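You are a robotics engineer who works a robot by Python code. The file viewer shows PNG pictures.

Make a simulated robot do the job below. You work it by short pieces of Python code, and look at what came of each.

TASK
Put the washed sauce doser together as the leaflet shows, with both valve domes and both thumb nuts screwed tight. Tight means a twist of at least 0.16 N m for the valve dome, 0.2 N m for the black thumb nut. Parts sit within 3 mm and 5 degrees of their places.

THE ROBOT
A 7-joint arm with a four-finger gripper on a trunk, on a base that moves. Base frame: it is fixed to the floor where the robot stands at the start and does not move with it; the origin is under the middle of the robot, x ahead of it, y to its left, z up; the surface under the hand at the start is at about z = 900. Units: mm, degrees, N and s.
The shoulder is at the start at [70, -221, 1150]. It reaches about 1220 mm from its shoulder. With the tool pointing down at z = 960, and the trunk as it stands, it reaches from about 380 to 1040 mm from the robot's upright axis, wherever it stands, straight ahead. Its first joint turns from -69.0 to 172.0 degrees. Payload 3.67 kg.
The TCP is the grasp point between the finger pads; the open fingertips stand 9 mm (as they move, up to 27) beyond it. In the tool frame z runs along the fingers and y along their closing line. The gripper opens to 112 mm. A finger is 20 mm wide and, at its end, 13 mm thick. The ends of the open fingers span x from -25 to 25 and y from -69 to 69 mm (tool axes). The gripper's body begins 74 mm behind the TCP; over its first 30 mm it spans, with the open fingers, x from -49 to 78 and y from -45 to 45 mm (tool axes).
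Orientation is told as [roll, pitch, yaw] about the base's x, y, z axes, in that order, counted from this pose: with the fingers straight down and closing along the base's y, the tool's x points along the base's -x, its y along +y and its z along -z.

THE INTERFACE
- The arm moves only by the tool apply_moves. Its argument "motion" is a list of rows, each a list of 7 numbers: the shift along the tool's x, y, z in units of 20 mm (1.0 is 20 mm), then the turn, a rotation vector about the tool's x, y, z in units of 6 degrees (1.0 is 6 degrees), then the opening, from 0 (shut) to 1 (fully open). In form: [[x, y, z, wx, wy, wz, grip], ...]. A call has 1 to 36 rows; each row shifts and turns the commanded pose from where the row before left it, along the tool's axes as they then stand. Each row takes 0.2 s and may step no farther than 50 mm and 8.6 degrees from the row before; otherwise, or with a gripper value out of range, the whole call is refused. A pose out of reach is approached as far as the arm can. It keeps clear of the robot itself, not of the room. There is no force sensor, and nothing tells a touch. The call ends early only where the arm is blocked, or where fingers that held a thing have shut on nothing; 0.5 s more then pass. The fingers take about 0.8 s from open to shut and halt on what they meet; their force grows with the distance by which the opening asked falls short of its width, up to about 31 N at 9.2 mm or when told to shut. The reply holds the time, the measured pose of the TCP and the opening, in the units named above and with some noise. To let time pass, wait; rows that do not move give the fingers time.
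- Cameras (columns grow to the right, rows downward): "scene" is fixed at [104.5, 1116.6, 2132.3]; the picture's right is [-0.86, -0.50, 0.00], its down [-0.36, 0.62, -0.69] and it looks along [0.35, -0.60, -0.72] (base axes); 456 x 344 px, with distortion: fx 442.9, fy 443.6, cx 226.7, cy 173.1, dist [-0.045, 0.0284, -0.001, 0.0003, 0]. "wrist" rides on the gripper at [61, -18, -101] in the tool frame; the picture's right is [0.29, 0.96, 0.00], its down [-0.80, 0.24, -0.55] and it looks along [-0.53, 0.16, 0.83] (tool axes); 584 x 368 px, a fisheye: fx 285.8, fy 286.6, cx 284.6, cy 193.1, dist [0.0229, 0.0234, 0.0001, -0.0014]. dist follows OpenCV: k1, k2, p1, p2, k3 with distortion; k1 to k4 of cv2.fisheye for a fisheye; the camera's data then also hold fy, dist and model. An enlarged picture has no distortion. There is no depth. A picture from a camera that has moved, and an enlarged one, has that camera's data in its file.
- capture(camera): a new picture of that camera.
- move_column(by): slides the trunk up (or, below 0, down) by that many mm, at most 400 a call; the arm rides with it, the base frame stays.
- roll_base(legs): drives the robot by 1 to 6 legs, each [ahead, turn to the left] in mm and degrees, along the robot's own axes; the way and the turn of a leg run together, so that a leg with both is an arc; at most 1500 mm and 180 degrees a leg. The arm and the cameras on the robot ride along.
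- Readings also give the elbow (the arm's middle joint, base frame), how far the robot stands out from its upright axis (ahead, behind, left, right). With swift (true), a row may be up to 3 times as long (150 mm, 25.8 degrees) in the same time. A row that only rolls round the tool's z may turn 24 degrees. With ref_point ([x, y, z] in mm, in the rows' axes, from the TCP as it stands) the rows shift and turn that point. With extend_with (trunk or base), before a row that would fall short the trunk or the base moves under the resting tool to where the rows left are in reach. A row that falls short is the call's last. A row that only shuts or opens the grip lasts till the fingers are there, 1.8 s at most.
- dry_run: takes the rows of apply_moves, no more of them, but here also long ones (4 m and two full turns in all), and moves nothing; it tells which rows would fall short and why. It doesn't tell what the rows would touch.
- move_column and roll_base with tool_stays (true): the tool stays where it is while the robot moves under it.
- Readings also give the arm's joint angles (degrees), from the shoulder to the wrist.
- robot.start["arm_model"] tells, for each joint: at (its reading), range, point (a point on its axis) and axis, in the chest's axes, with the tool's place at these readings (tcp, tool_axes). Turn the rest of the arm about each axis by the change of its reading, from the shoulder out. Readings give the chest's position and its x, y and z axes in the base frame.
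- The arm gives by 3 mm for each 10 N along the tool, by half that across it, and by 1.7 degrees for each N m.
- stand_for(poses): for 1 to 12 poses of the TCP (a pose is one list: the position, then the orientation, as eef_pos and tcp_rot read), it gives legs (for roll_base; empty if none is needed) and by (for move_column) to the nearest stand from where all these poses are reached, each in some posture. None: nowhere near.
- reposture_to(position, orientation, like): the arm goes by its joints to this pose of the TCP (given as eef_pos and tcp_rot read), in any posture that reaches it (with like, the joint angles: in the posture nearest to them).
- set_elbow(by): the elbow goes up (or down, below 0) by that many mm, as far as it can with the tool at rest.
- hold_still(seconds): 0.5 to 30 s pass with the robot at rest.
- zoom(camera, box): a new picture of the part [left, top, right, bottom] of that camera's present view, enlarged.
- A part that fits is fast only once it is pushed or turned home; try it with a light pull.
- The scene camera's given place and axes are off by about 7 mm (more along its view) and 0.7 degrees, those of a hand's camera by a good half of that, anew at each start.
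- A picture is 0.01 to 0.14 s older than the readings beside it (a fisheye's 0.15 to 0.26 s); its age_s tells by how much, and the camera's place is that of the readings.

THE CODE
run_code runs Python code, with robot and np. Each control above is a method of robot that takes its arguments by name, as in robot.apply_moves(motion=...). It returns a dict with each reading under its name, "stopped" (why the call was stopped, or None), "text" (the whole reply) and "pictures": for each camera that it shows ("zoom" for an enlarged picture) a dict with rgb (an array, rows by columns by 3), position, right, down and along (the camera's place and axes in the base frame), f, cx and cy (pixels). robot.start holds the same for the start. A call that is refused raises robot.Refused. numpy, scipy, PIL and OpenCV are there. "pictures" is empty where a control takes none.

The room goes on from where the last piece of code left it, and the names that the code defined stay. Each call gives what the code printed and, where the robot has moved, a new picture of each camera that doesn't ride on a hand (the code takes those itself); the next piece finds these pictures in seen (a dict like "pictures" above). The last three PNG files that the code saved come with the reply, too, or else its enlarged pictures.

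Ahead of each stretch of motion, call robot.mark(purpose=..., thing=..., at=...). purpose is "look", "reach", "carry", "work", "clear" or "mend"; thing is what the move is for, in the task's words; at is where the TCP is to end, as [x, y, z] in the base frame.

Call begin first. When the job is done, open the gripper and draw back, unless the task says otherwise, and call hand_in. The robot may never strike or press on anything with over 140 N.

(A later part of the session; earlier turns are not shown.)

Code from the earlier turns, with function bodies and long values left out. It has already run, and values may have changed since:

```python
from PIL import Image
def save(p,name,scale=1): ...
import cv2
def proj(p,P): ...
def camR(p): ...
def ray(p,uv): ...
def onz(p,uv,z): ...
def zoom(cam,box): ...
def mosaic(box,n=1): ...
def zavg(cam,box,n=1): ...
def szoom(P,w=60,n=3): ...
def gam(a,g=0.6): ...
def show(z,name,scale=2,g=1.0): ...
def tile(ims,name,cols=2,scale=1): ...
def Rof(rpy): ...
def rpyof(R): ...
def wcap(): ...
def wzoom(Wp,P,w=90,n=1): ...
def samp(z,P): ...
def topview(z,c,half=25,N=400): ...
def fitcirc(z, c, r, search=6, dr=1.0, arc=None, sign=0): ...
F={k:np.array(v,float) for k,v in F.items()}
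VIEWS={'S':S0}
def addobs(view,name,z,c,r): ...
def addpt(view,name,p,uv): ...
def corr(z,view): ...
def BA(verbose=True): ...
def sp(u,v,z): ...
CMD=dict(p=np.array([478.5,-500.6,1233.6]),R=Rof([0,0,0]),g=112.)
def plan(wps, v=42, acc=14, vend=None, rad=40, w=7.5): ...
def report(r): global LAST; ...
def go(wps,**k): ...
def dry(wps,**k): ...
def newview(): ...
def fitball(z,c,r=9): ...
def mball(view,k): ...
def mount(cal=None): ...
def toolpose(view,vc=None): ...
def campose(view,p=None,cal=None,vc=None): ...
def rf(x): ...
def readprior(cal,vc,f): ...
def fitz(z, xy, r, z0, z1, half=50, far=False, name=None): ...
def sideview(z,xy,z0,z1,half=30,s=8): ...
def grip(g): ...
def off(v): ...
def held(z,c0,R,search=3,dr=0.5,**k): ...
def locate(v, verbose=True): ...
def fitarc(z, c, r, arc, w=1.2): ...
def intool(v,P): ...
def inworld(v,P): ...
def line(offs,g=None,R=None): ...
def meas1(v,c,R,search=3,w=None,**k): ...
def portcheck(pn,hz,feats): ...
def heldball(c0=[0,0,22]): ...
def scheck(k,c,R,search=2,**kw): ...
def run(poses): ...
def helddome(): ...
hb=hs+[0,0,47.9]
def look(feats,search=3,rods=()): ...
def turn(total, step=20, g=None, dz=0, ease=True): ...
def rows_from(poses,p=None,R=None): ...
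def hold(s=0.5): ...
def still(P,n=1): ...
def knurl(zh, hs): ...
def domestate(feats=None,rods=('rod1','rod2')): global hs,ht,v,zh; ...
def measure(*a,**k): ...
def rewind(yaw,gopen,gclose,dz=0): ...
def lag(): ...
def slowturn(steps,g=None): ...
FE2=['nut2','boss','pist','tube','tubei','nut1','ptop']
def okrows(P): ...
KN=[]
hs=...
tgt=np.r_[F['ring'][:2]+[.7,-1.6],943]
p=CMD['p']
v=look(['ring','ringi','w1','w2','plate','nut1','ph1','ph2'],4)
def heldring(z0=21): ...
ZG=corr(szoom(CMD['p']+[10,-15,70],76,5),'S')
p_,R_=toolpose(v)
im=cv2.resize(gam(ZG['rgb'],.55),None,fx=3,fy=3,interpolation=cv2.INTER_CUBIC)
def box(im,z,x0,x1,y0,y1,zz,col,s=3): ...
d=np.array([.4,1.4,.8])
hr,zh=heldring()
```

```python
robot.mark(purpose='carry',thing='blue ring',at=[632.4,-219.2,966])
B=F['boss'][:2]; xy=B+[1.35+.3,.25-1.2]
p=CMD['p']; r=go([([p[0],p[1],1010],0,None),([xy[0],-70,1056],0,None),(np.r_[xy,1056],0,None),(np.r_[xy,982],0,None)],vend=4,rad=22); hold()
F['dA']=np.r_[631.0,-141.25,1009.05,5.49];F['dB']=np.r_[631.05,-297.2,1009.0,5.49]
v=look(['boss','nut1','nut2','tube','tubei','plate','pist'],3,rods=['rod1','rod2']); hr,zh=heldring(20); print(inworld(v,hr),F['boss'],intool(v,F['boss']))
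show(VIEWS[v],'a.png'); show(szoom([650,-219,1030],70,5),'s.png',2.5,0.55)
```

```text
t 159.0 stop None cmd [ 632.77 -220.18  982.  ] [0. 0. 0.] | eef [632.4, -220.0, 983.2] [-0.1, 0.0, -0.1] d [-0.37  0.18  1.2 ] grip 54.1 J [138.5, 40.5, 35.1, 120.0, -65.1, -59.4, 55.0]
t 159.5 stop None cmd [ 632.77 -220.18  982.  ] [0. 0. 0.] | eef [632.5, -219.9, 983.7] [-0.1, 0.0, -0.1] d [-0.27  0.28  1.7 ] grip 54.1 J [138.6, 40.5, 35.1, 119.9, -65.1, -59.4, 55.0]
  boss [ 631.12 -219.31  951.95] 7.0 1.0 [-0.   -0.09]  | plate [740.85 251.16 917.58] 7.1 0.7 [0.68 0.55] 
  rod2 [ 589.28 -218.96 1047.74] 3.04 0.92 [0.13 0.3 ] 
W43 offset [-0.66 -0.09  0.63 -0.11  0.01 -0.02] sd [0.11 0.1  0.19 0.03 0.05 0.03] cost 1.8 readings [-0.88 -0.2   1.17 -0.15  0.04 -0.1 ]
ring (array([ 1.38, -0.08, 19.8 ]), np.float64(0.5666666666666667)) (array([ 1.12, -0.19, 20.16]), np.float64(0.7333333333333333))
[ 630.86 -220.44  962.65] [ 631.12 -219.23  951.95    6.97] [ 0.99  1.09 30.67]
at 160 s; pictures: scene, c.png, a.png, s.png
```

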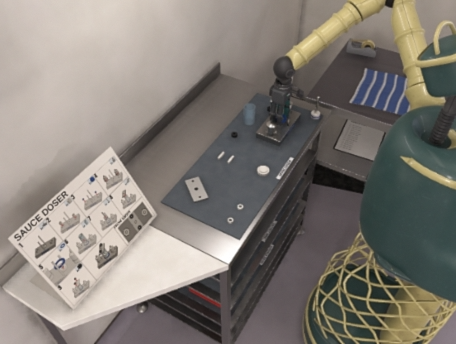

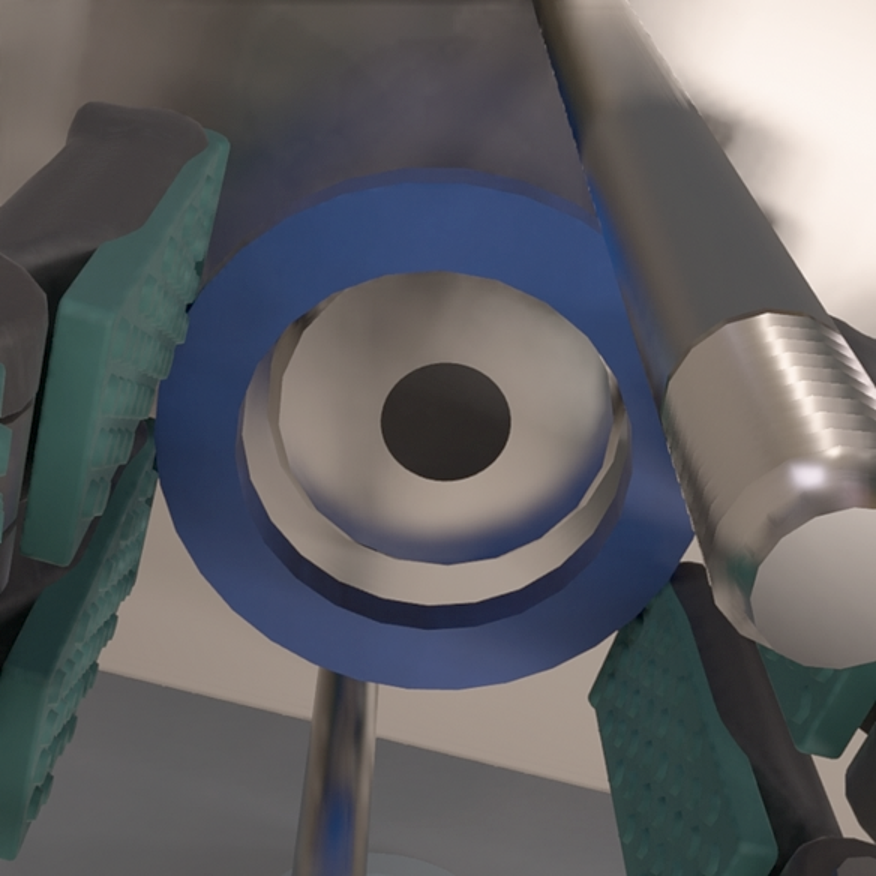

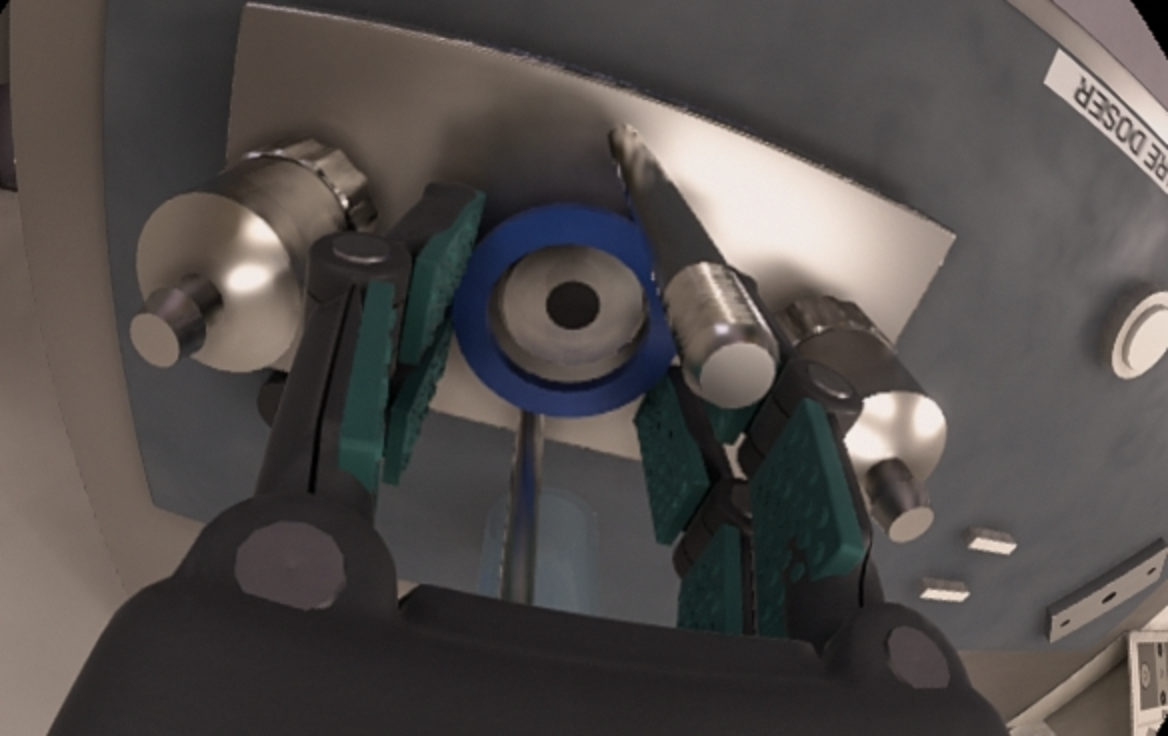

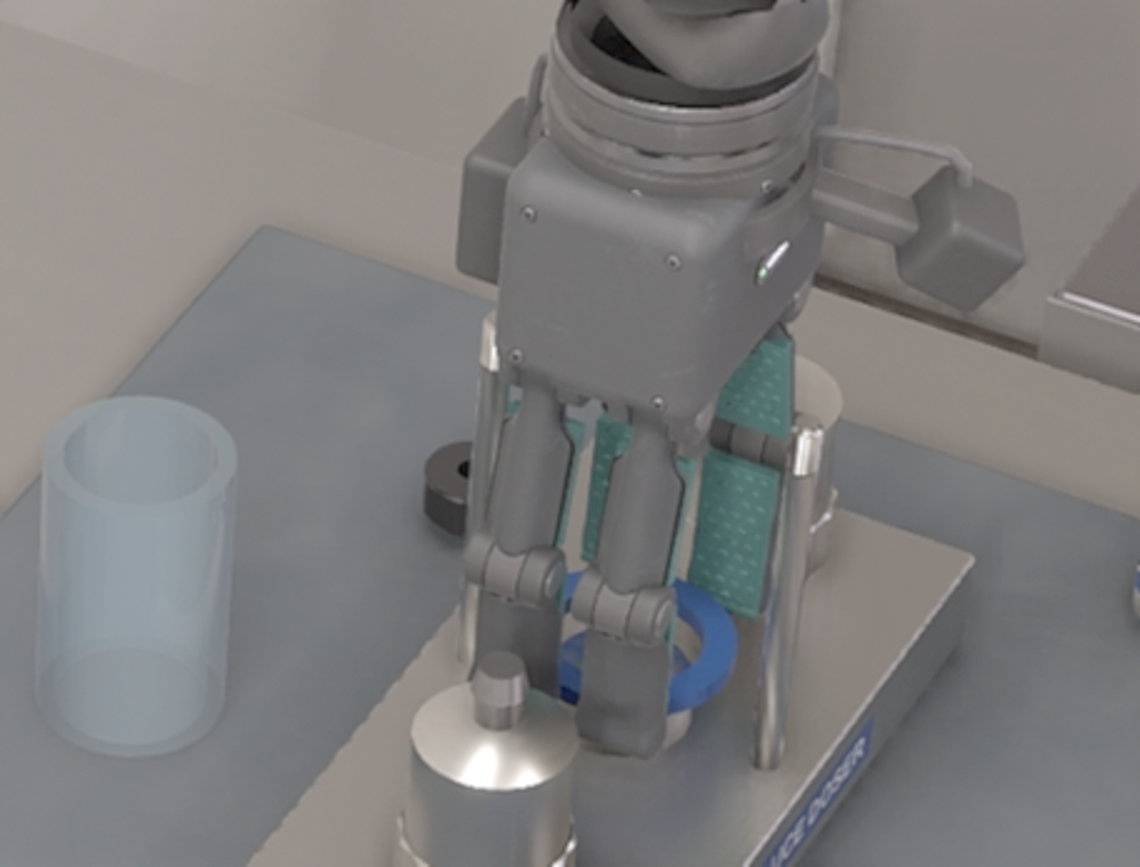

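```python
for k in ('dA','dB'): m=meas1(v,F[k],5.49,1.0); print(k,m[:3])
r=run(line([[.3,1.1,-z] for z in (1,2.5,4.5,6.5,8.5,11,13.5,15.5,16.8)])); hold()
v=look(['boss','plate'],3,rods=['rod2','dA','dB']); hr,zh=heldring(20); print(inworld(v,hr),F['boss'],intool(v,F['boss']))
show(szoom([650,-219,1000],70,5),'s.png',2.5,0.55)
```

```text
dA (array([ 631.19, -141.32, 1009.05]), array([ 631.2 , -141.3 , 1009.04]), np.float64(1.0))
dB (array([ 631.07, -297.25, 1009.  ]), array([ 631.05, -297.23, 1009.03]), np.float64(1.0))
t 161.7 stop None cmd [ 633.07 -219.08  965.2 ] [0. 0. 0.] | eef [632.8, -217.9, 966.3] [-0.3, 0.0, -0.2] d [-0.27  1.18  1.1 ] grip 53.5 J [137.1, 40.1, 34.9, 120.0, -66.5, -58.3, 56.1]
t 162.2 stop None cmd [ 633.07 -219.08  965.2 ] [0. 0. 0.] | eef [632.9, -217.8, 966.2] [-0.3, 0.0, -0.2] d [-0.17  1.28  1.  ] grip 53.5 J [137.1, 40.1, 34.9, 120.1, -66.5, -58.3, 56.1]
  boss [ 630.96 -219.17  951.95] 6.99 1.0 [-0.16  0.05]  | plate [740.47 250.26 917.58] 7.09 0.67 [ 0.31 -0.35] 
  rod2 [ 589.17 -219.16 1047.74] 3.02 0.76 [0.01 0.1 ]  | dA [ 631.18 -141.25 1009.05] 5.49 1.0 [0.18 0.  ]  | dB [ 631.11 -297.3  1009.  ] 5.5 0.98 [ 0.06 -0.1 ] 
W44 offset [-0.78  0.55  1.26 -0.28 -0.03 -0.1 ] sd [0.06 0.05 0.06 0.02 0.04 0.02] cost 4.1 readings [-0.96  0.64  1.34 -0.34 -0.05 -0.19]
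ring (array([ 2.13, -0.1 , 20.63]), np.float64(0.34444444444444444)) (array([ 0.75, -0.61, 18.65]), np.float64(0.5777777777777777))
[ 630.86 -218.97  946.83] [ 631.12 -219.23  951.95    6.97] [ 1.18 -0.63 14.52]
at 162 s; pictures: scene, r.png, c.png, s.png
```

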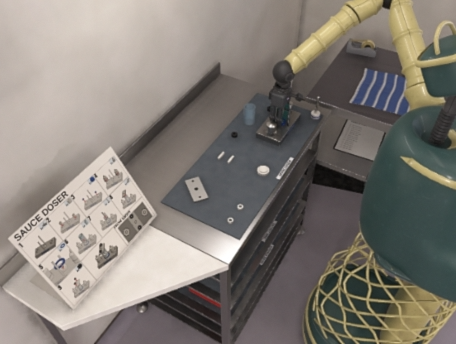

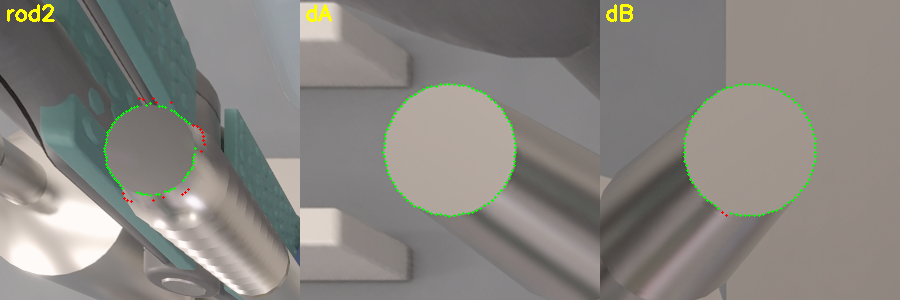

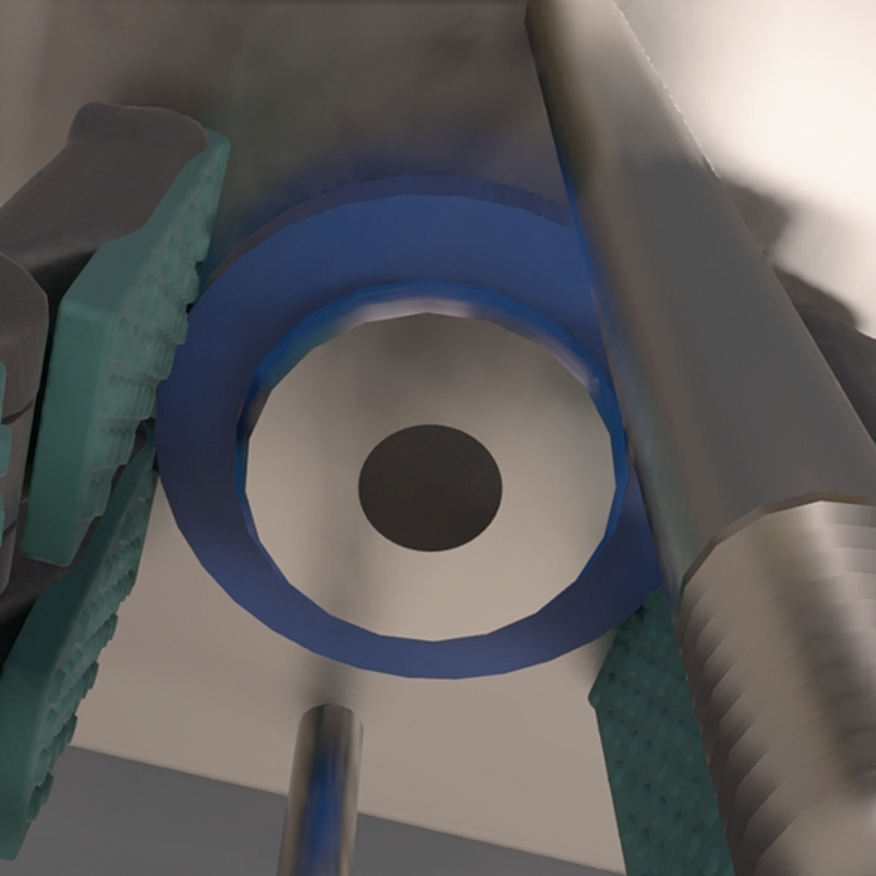

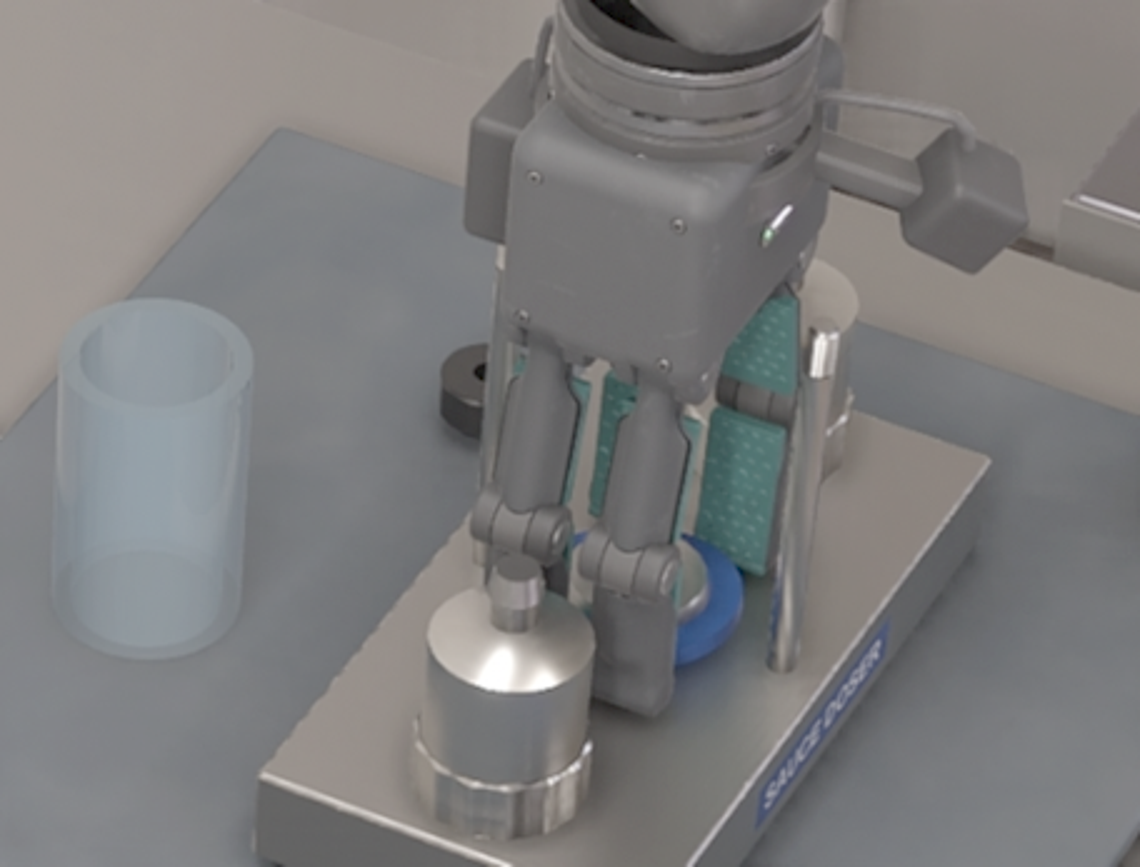

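```python
F['dA'][:3]=[631.19,-141.3,1009.05]; F['dB'][:3]=[631.07,-297.25,1009.02]
robot.mark(purpose='clear',thing='blue ring',at=[632,-219,1100])
r=run(line([[0,0,0]],62)); hold()
v=look(['boss','plate'],3,rods=['rod2','dA','dB'])
zh=zavg('wrist',[200,75,370,245],3); zc=corr(zh,v)
def overlay(zc,circles,name,s=1.6,g=.6):
    im=cv2.resize(gam(zc['rgb'],g),None,fx=s,fy=s,interpolation=cv2.INTER_CUBIC); A=np.linspace(0,2*np.pi,60)
    for c,r_ in circles:
        for q in proj(zc,np.stack([c[0]+r_*np.cos(A),c[1]+r_*np.sin(A),np.full(60,c[2])],1)): cv2.circle(im,tuple(int(x) for x in (q+.5)*s),1,(255,255,0),-1)
    Image.fromarray(im).save(name)
overlay(zc,[(np.r_[B,943.9],28)],'c.png')
print(fitcirc(zc,np.r_[B,943.9],28,1.5,.5)[:3])
overlay(corr(szoom([631,-219,945],40,5),'S'),[(np.r_[B,943.9],28)],'s.png',2)
```

```text
t 162.8 stop None cmd [ 633.07 -219.08  965.2 ] [0. 0. 0.] | eef [633.4, -217.1, 965.3] [0.0, 0.2, -0.2] d [0.33 1.98 0.1 ] grip 62.2 J [136.8, 40.2, 35.1, 119.9, -66.2, -58.2, 55.8]
t 163.3 stop None cmd [ 633.07 -219.08  965.2 ] [0. 0. 0.] | eef [633.4, -217.2, 965.4] [0.1, 0.1, -0.2] d [0.33 1.88 0.2 ] grip 62.2 J [136.8, 40.3, 35.1, 119.9, -66.2, -58.1, 55.8]
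  boss [ 631.23 -218.81  951.95] 7.02 1.0 [0.11 0.42]  | plate [740.38 250.68 917.58] 7.1 0.73 [0.21 0.07] 
  rod2 [ 589.15 -218.79 1047.74] 3.08 0.8 [0.   0.47]  | dA [ 631.25 -140.7  1009.05] 5.52 1.0 [0.06 0.6 ]  | dB [ 631.3  -297.78 1009.02] 5.54 0.98 [ 0.23 -0.53] 
W45 offset [-0.09  1.43 -0.08  0.16  0.19 -0.08] sd [0.06 0.05 0.06 0.02 0.04 0.02] cost 3.3 readings [-0.32  1.95  0.49  0.1   0.17 -0.15]
(array([ 631.09, -218.92,  943.9 ]), np.float64(27.880239136760572), np.float64(0.7888888888888889))
at 163 s; pictures: scene, r.png, c.png, s.png
```

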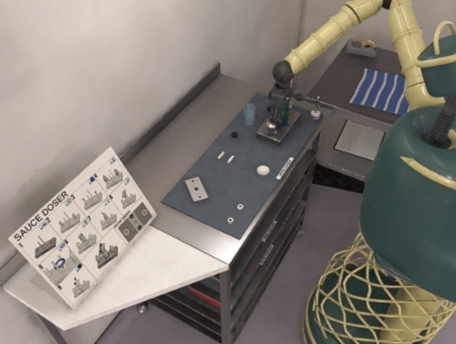

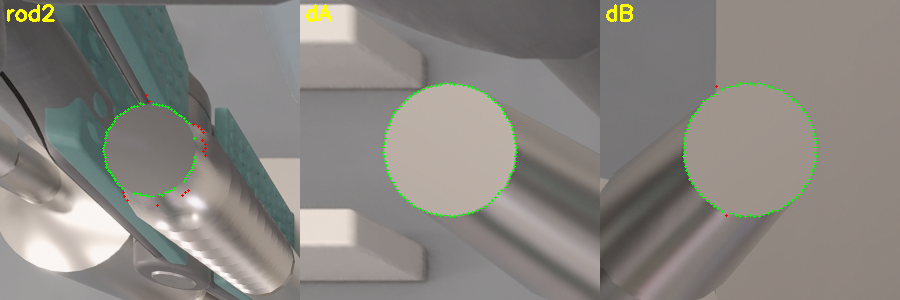

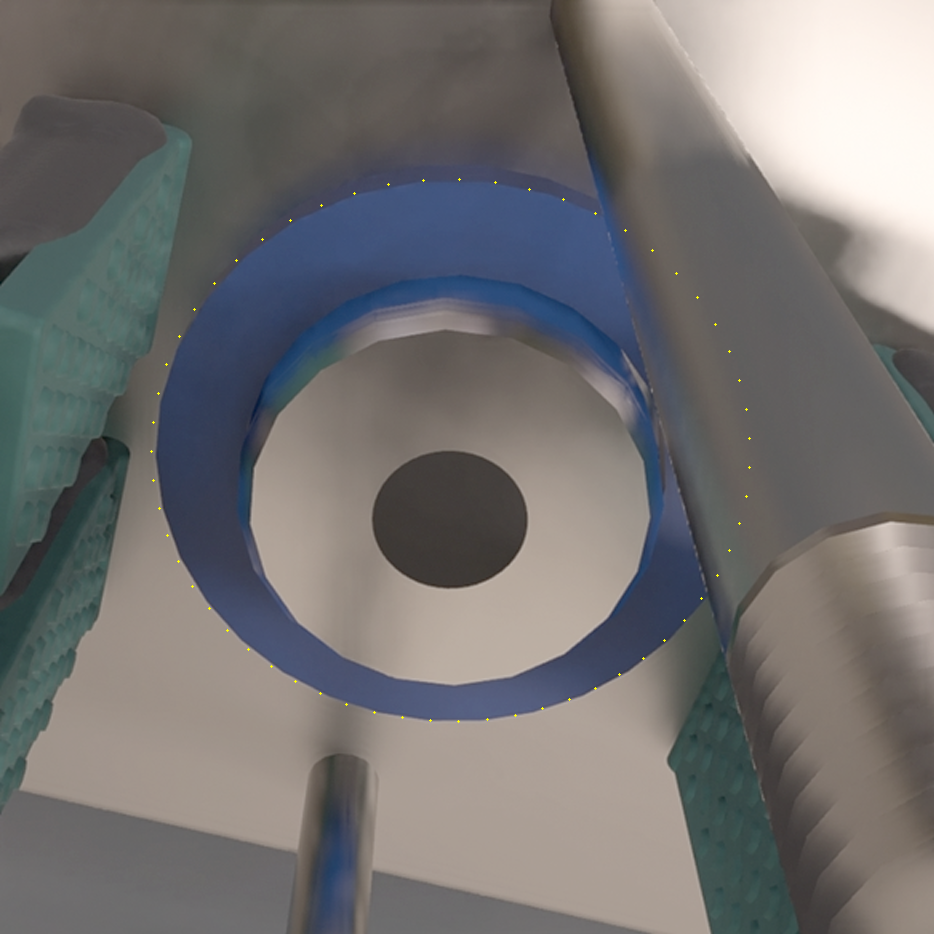

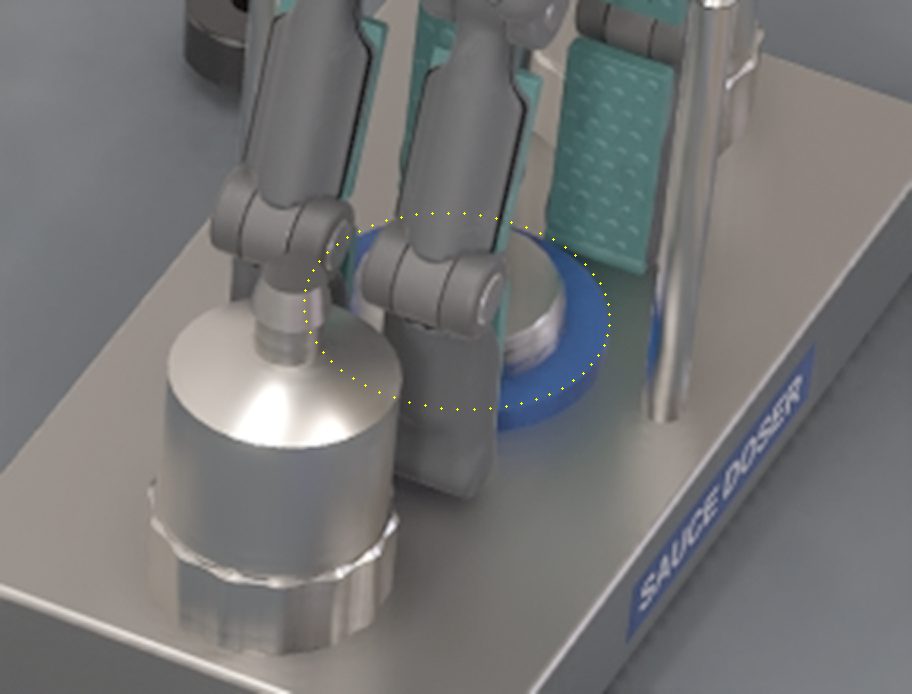

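```python
tgt=np.r_[F['tube'][:2]+[.3,-1.3],978]
robot.mark(purpose='reach',thing='clear tube',at=tgt.tolist())
p=CMD['p']; r=go([([p[0]-1,p[1]-1,1102],0,62),(np.r_[tgt[:2],1102],0,72),(tgt,0,72)],acc=10,vend=6,rad=28); hold()
def heldtube(z0=-9):
    zh=zavg('wrist',[185,60,385,260],3); show(zh,'c.png',1.5,0.6); a=held(zh,[0,0,z0],24.96,4,.8); b=held(zh,a[0],19.86,1.5); print('tube',a[:2],b[:2]); return (a[0]+b[0])/2,zh
ht,zh=heldtube(); show(wcap(),'a.png')
print(fitarc(corr(zh,'T'),ht+[0,0,80],24.96,[(-70,40)]))
```

```text
t 166.4 stop None cmd [ 759.13 -195.25  978.  ] [0. 0. 0.] | eef [759.8, -195.9, 980.0] [0.2, -0.2, 0.3] d [ 0.67 -0.65  2.  ] grip 71.6 J [129.1, 32.8, 40.0, 101.3, -59.7, -61.7, 45.9]
t 166.9 stop None cmd [ 759.13 -195.25  978.  ] [0. 0. 0.] | eef [759.5, -194.1, 979.7] [0.2, -0.3, 0.3] d [0.37 1.15 1.7 ] grip 71.6 J [129.1, 32.9, 40.0, 101.3, -59.7, -61.7, 45.9]
tube (array([ 0.38,  1.22, -8.38]), np.float64(0.9888888888888889)) (array([ 0.34,  1.23, -8.35]), np.float64(0.9888888888888889))
(array([0.67, 1.07]), np.float64(1.0))
at 167 s; pictures: scene, c.png, a.png
```

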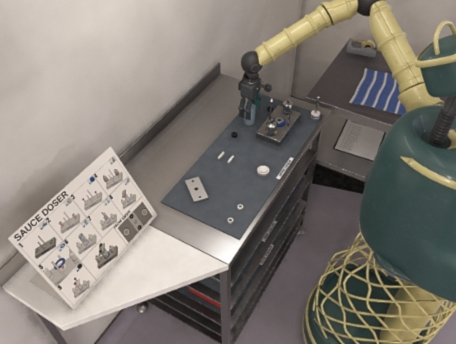

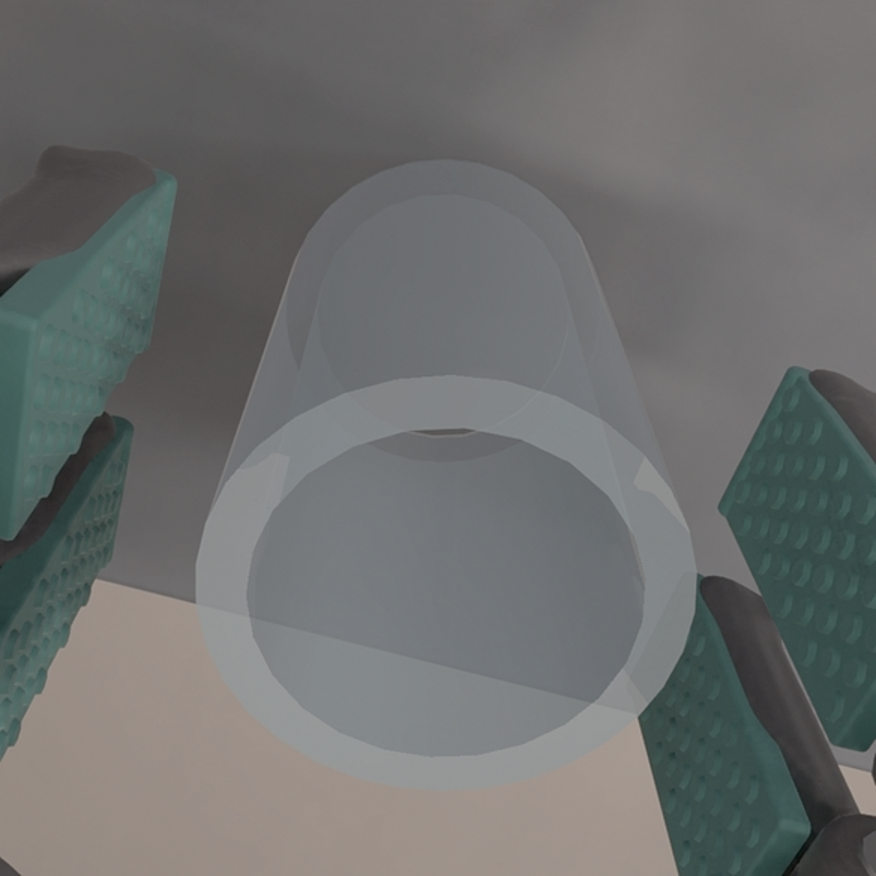

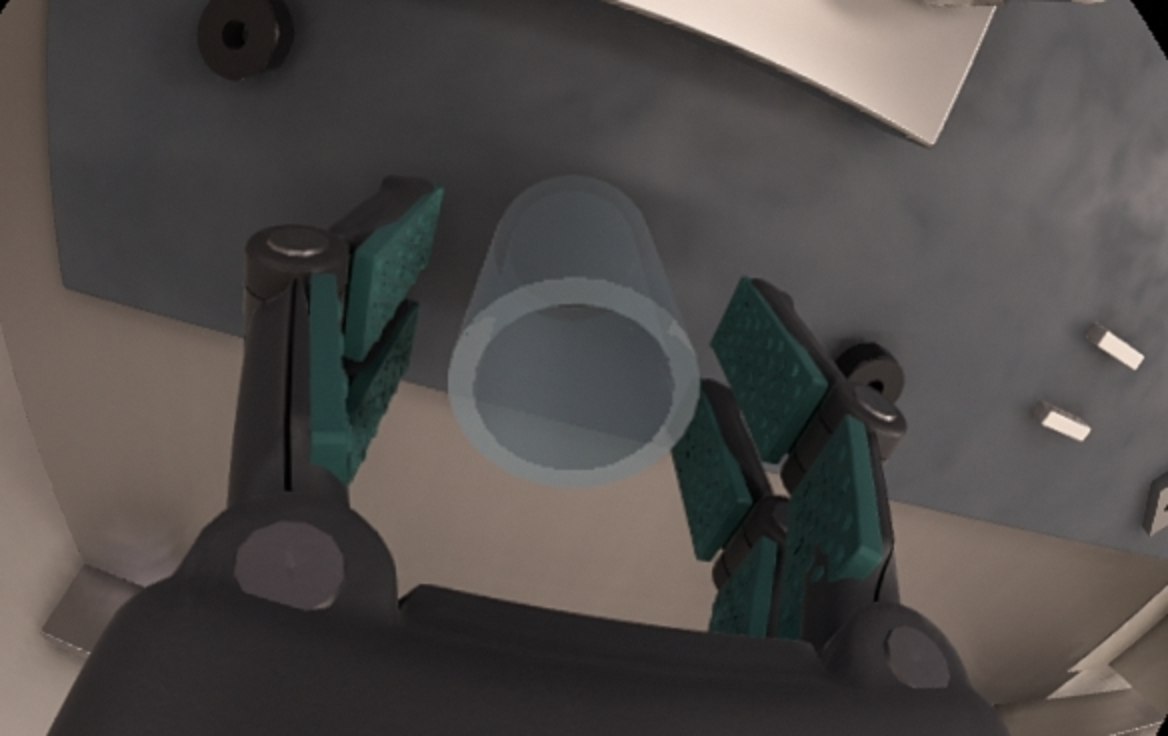

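```python
d=np.array([-.3,1.2,0])
r=run(line([d],58)+line([d],41))
robot.mark(purpose='carry',thing='clear tube',at=[631.1,-219.2,1015.5])
xy=B+[.7,-.3]; p=CMD['p']; r=go([([p[0],p[1],1142],0,None),(np.r_[xy,1142],0,None),(np.r_[xy,1027],0,None)],acc=10,vend=4,rad=25); hold()
def tubestate():
    global v,ht,zh,hb
    v=look(['boss','dA','dB','plate'],2.5,rods=['rod2']); ht,zh=heldtube(-8.4); a=fitarc(corr(zh,'T'),ht+[0,0,80],24.96,[(-80,10)]); print('low edge',a); hb=np.r_[a[0],ht[2]+80]; print('top',inworld(v,ht),'bottom',inworld(v,hb),'boss',F['boss'])
tubestate()
```

```text
t 167.5 stop None cmd [ 758.83 -194.05  978.  ] [0. 0. 0.] | eef [759.0, -194.0, 978.8] [0.3, -0.2, -0.2] d [0.17 0.05 0.8 ] grip 48.3 J [129.1, 32.7, 39.9, 101.3, -59.5, -61.5, 46.4]
t 171.2 stop None cmd [ 631.82 -219.53 1027.  ] [0. 0. 0.] | eef [629.0, -217.2, 1027.7] [0.1, 0.0, 0.2] d [-2.82  2.33  0.7 ] grip 48.3 J [141.3, 41.6, 37.4, 119.4, -62.1, -63.7, 53.4]
t 171.7 stop None cmd [ 631.82 -219.53 1027.  ] [0. 0. 0.] | eef [628.7, -216.8, 1027.9] [0.1, 0.0, 0.2] d [-3.12  2.73  0.9 ] grip 48.3 J [141.4, 41.6, 37.4, 119.4, -62.0, -63.7, 53.4]
  boss [ 630.44 -218.8   951.95] 6.97 1.0 [-0.69  0.42]  | dB [ 630.14 -296.6  1009.02] 5.47 0.87 [-0.93  0.65]  | plate [740.54 250.6  917.58] 7.13 0.83 [ 0.37 -0.01] 
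  
W46 offset [-2.03  1.58  0.74 -0.01  0.02  0.32] sd [0.13 0.11 0.21 0.04 0.07 0.03] cost 4.5 readings [-2.76  2.14  0.37  0.02  0.02  0.25]
tube (array([ 0.28, -0.14, -8.51]), np.float64(0.9333333333333333)) (array([ 0.23, -0.13, -8.45]), np.float64(0.9))
low edge (array([ 0.65, -0.54]), np.float64(1.0))
top [ 629.54 -218.08 1036.22] bottom [ 629.11 -218.5   956.22] boss [ 631.12 -219.23  951.95    6.97]
at 172 s; pictures: scene, b.png, r.png, c.png
```

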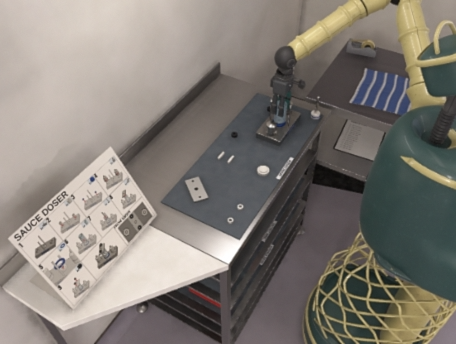

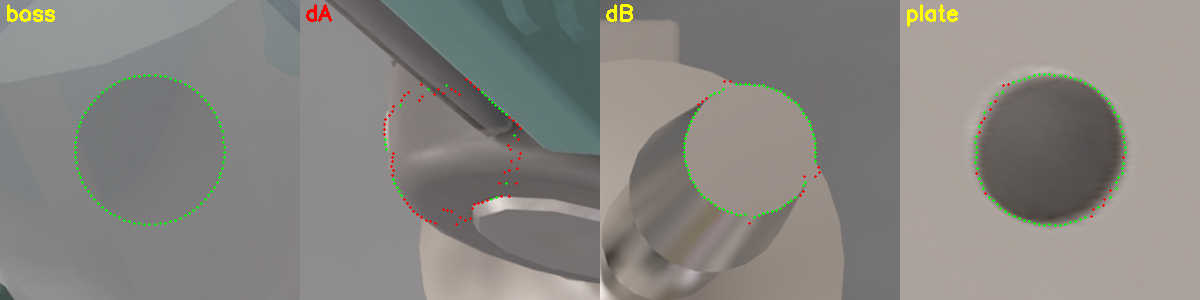

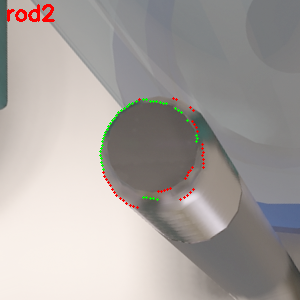

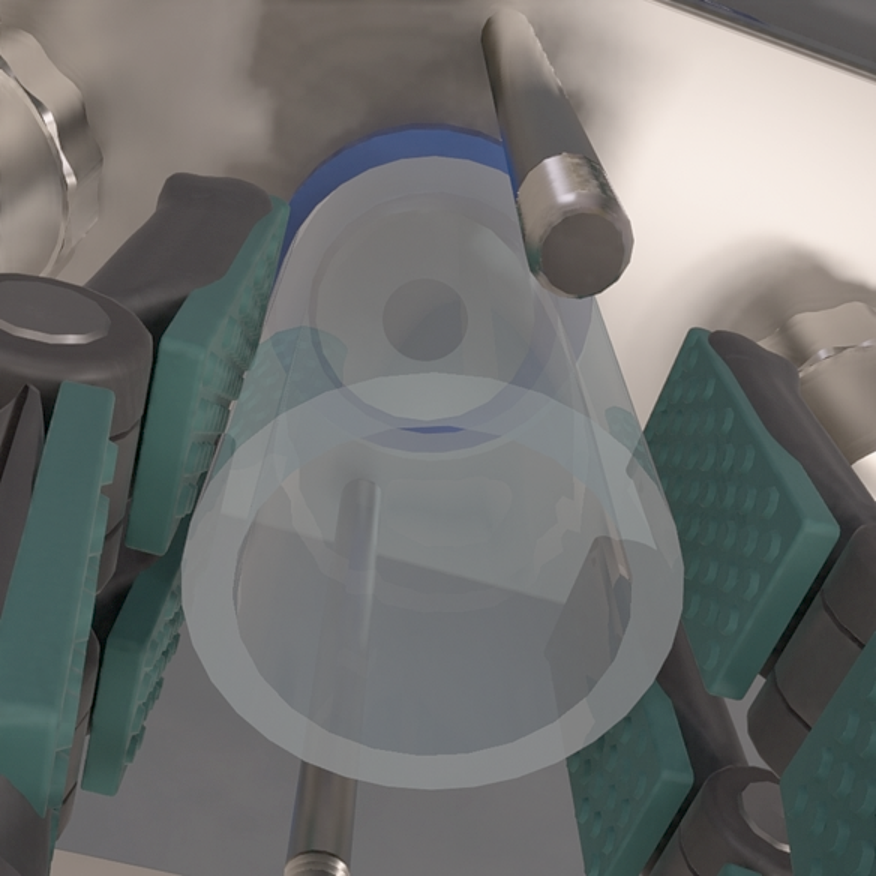

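```python
d=F['boss'][:3]+[0,0,1.2]-inworld(v,hb)
r=run(line([d*[.6,.6,.3],d*[1,1,.7],d])); hold(); tubestate()
d=np.r_[B,943.9-1.5]-inworld(v,hb); print(d)
if np.hypot(*d[:2])<1.4:
    r=run(line([[d[0]*.8,d[1]*.8,d[2]*k] for k in (.12,.28,.45,.62,.8,.92,1)])); hold(); tubestate()
```

```text
t 172.5 stop None cmd [ 633.84 -220.25 1023.93] [0. 0. 0.] | eef [632.1, -218.5, 1024.6] [0.1, 0.0, 0.2] d [-1.74  1.75  0.67] grip 48.3 J [141.0, 41.5, 37.2, 119.1, -62.2, -63.4, 53.2]
t 173.0 stop None cmd [ 633.84 -220.25 1023.93] [0. 0. 0.] | eef [632.1, -218.4, 1024.6] [0.1, 0.0, 0.2] d [-1.74  1.85  0.67] grip 48.3 J [141.0, 41.5, 37.2, 119.1, -62.2, -63.4, 53.2]
  boss [ 631.4  -218.63  951.95] 7.01 1.0 [0.28 0.59]  | dB [ 631.25 -296.93 1009.02] 5.52 0.87 [0.18 0.32]  | plate [742.01 252.47 917.58] 7.15 0.79 [1.84 1.86] 
  
W47 offset [-1.24  0.85  0.63 -0.02  0.02  0.31] sd [0.12 0.1  0.21 0.04 0.07 0.03] cost 3.5 readings [-1.14  1.43  1.05  0.02  0.01  0.22]
tube (array([ 0.28, -0.14, -8.51]), np.float64(0.9333333333333333)) (array([ 0.24, -0.13, -8.47]), np.float64(0.8777777777777778))
low edge (array([ 0.67, -0.53]), np.float64(1.0))
top [ 632.35 -219.54 1033.05] bottom [ 631.91 -219.96  953.05] boss [ 631.12 -219.23  951.95    6.97]
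[ -0.78   0.73 -10.65]
t 174.6 stop None cmd [ 633.21 -219.67 1013.28] [0. 0. 0.] | eef [632.8, -218.0, 1014.7] [0.2, 0.0, 0.3] d [-0.41  1.67  1.42] grip 48.3 J [140.5, 41.3, 36.7, 119.4, -62.8, -62.4, 53.5]
t 175.1 stop None cmd [ 633.21 -219.67 1013.28] [0. 0. 0.] | eef [632.8, -218.1, 1014.7] [0.2, 0.0, 0.3] d [-0.41  1.57  1.42] grip 48.3 J [140.5, 41.3, 36.7, 119.4, -62.8, -62.4, 53.5]
  boss [ 630.83 -218.82  951.95] 6.97 0.96 [-0.29  0.41]  | dA [ 631.07 -141.08 1009.05] 5.47 0.88 [-0.12  0.22]  | dB [ 630.63 -296.63 1009.02] 5.47 0.93 [-0.44  0.62]  | plate [740.75 250.24 917.58] 7.11 0.8 [ 0.58 -0.37] 
  
W48 offset [-1.26  0.77  1.8   0.13  0.04  0.34] sd [0.08 0.07 0.11 0.03 0.06 0.02] cost 3.6 readings [-1.49  1.29  1.63  0.15  0.05  0.28]
tube (array([ 0.3 , -0.15, -8.53]), np.float64(0.9444444444444444)) (array([ 0.22, -0.14, -8.44]), np.float64(0.8222222222222222))
low edge (array([ 0.57, -0.53]), np.float64(1.0))
top [ 631.7  -219.07 1023.57] bottom [ 631.33 -219.28  943.57] boss [ 631.12 -219.23  951.95    6.97]
at 175 s; pictures: scene, b.png, r.png, c.png
```

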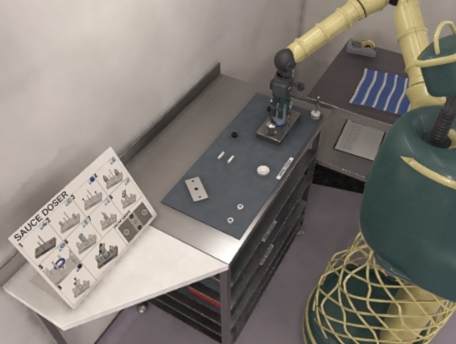

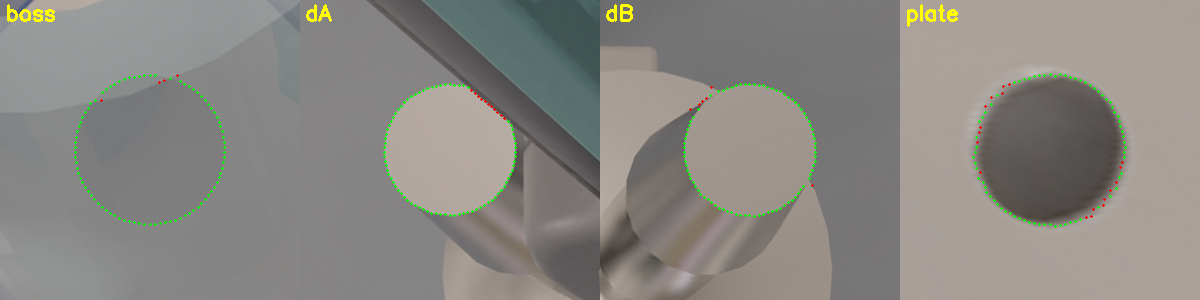

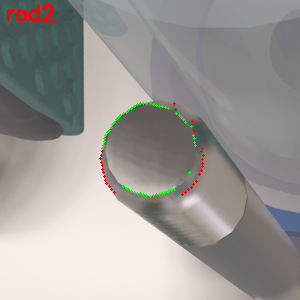

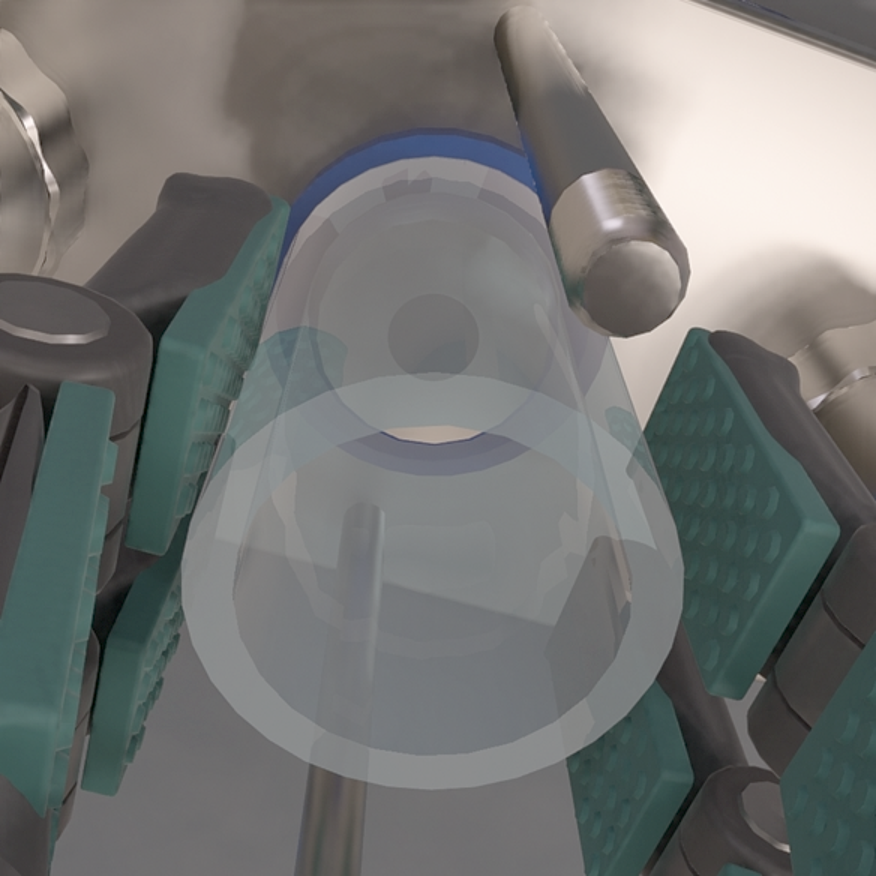

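```python
robot.mark(purpose='clear',thing='clear tube',at=[632,-219,1100])
r=run(line([[-.3,0,0]],62))
tgt=np.r_[F['ptop'][:2]+[1.2,-1.0],1013.5]
robot.mark(purpose='reach',thing='piston',at=tgt.tolist())
p=CMD['p']; r=go([([p[0]-.5,p[1],1102],0,62),(np.r_[tgt[:2],1095],0,38),(tgt,0,36)],acc=10,vend=6,rad=28); hold()
def heldpist(z0=-1.5):
    zh=zavg('wrist',[215,60,355,210],3); show(zh,'c.png',1.5,0.6); a=held(zh,[0,0,z0],4.0,3.5,.2); b=held(zh,a[0]+[0,0,86.5],19.22,3); print('piston top',a[:2],'head',b[:2]); tile([a[2],b[2]],'b.png'); return a[0],b[0],zh
pt_,ph_,zh=heldpist(); show(wcap(),'a.png')
V=scheck('tube',np.r_[B,1023.7],24.96); show(szoom([631,-219,985],60,5),'s.png',2,0.6)
```

```text
t 175.9 stop None cmd [ 632.91 -219.67 1013.28] [0. 0. 0.] | eef [632.3, -218.2, 1014.3] [0.2, 0.0, 0.3] d [-0.61  1.47  1.02] grip 62.4 J [140.5, 41.4, 36.7, 119.5, -62.8, -62.3, 53.5]
t 178.9 stop None cmd [ 526.19 -368.47 1013.5 ] [0. 0. 0.] | eef [525.4, -365.4, 1013.5] [0.3, -0.1, -0.1] d [-0.79  3.07  0.  ] grip 37.0 J [149.5, 71.2, 34.7, 130.7, -75.8, -81.4, 49.9]
t 179.4 stop None cmd [ 526.19 -368.47 1013.5 ] [0. 0. 0.] | eef [526.1, -365.6, 1012.4] [0.4, -0.2, -0.1] d [-0.09  2.87 -1.1 ] grip 37.0 J [149.5, 71.3, 34.7, 130.7, -75.8, -81.4, 49.9]
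piston top (array([ 0.3 , -0.4 , -2.07]), np.float64(0.9888888888888889)) head (array([ 0.76, -0.94, 83.88]), np.float64(0.7444444444444445))
tube [ 631.16 -218.55 1023.7 ] 24.92 0.66
at 179 s; pictures: scene, b.png, a.png, s.png
```

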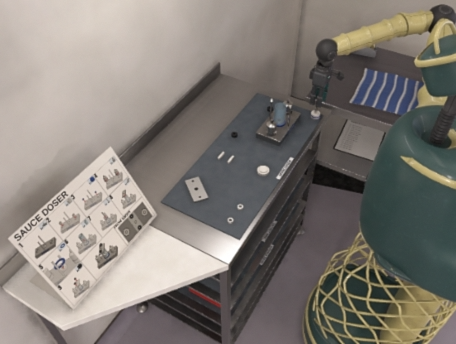

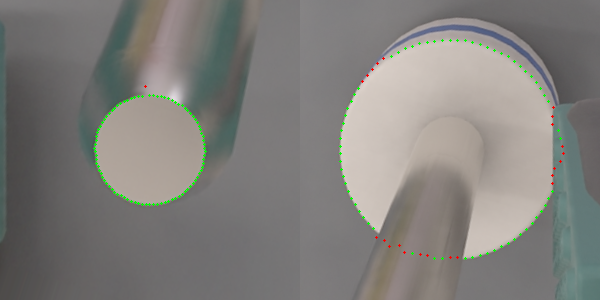

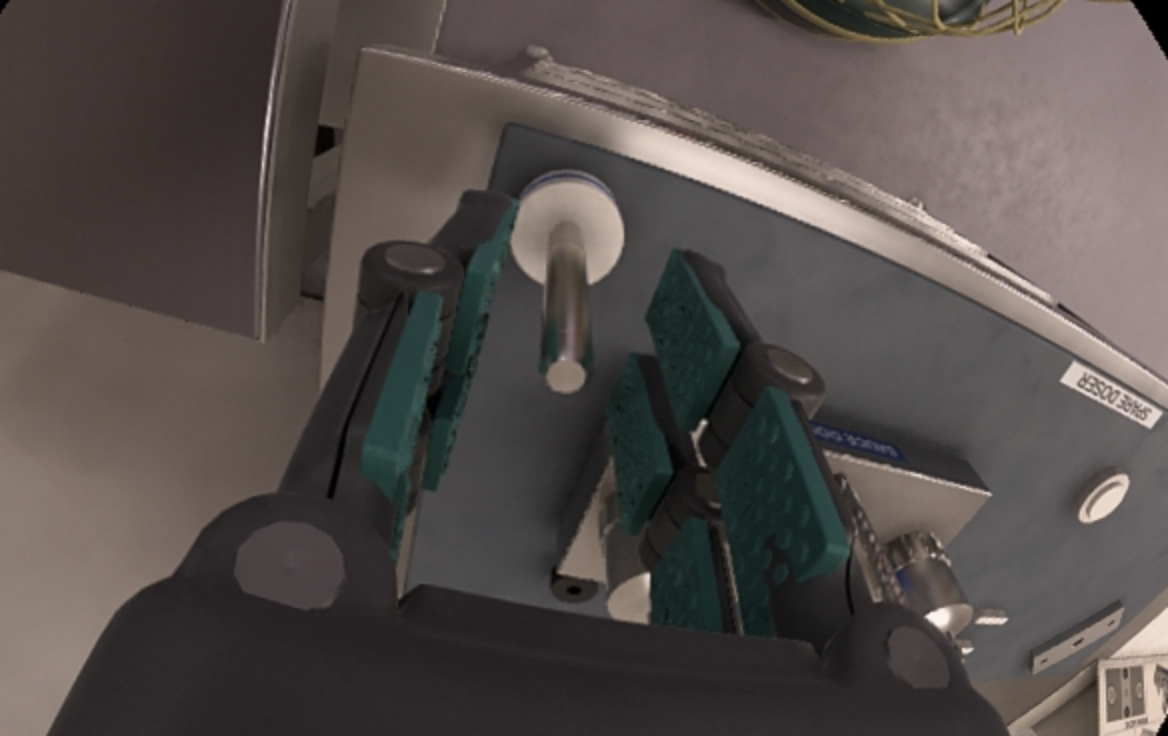

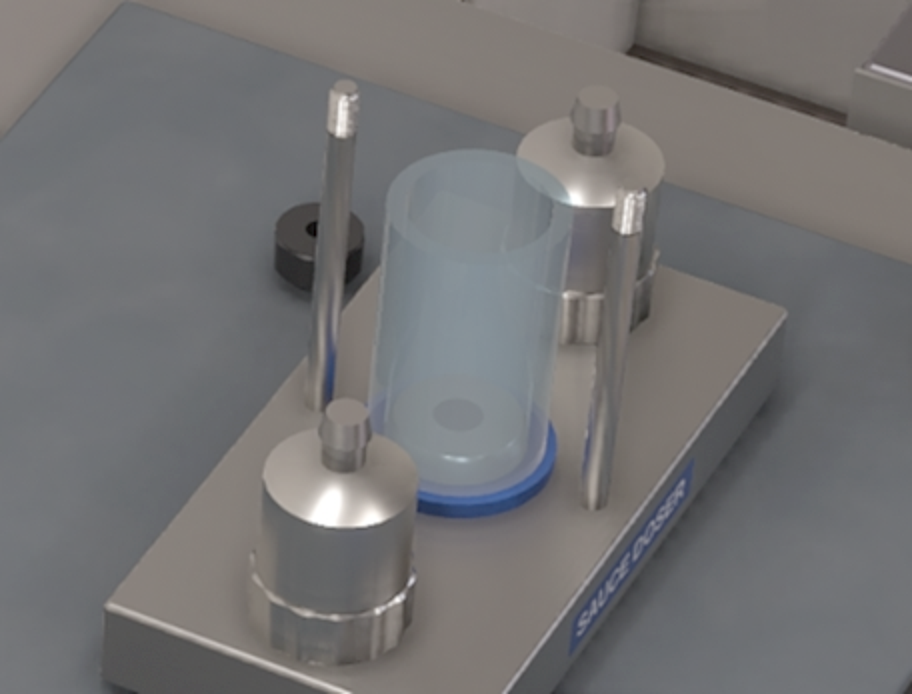

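```python
def heldpist(z0=-2):
    zh=zavg('wrist',[215,60,355,210],3); show(zh,'c.png',1.5,0.6); a=held(zh,[0,0,z0],4.0,2,.2); b=held(zh,[0,0,z0+86.5],19.28,3); print('piston top',a[:2],'head',b[:2]); tile([a[2],b[2]],'b.png'); return a[0],b[0],zh
r=run(line([[-.3,-.2,0]],18)+line([[-.3,-.2,0]],0)); hold(); pt_,ph_,zh=heldpist()
show(szoom([525,-367,975],50,5),'s.png',2,0.6)
```

```text
t 180.3 stop None cmd [ 525.89 -368.67 1013.5 ] [0. 0. 0.] | eef [525.5, -365.6, 1012.9] [0.4, -0.2, -0.1] d [-0.39  3.07 -0.6 ] grip 5.8 J [149.5, 71.3, 34.7, 130.8, -75.8, -81.4, 49.9]
t 180.8 stop None cmd [ 525.89 -368.67 1013.5 ] [0. 0. 0.] | eef [525.5, -365.6, 1012.9] [0.4, -0.1, -0.1] d [-0.39  3.07 -0.6 ] grip 5.8 J [149.5, 71.3, 34.7, 130.8, -75.8, -81.4, 49.9]
piston top (array([ 0.05, -0.27, -2.71]), np.float64(0.5666666666666667)) head (array([ 0.71, -0.63, 88.69]), np.float64(0.5666666666666667))
at 181 s; pictures: scene, c.png, b.png, s.png
```

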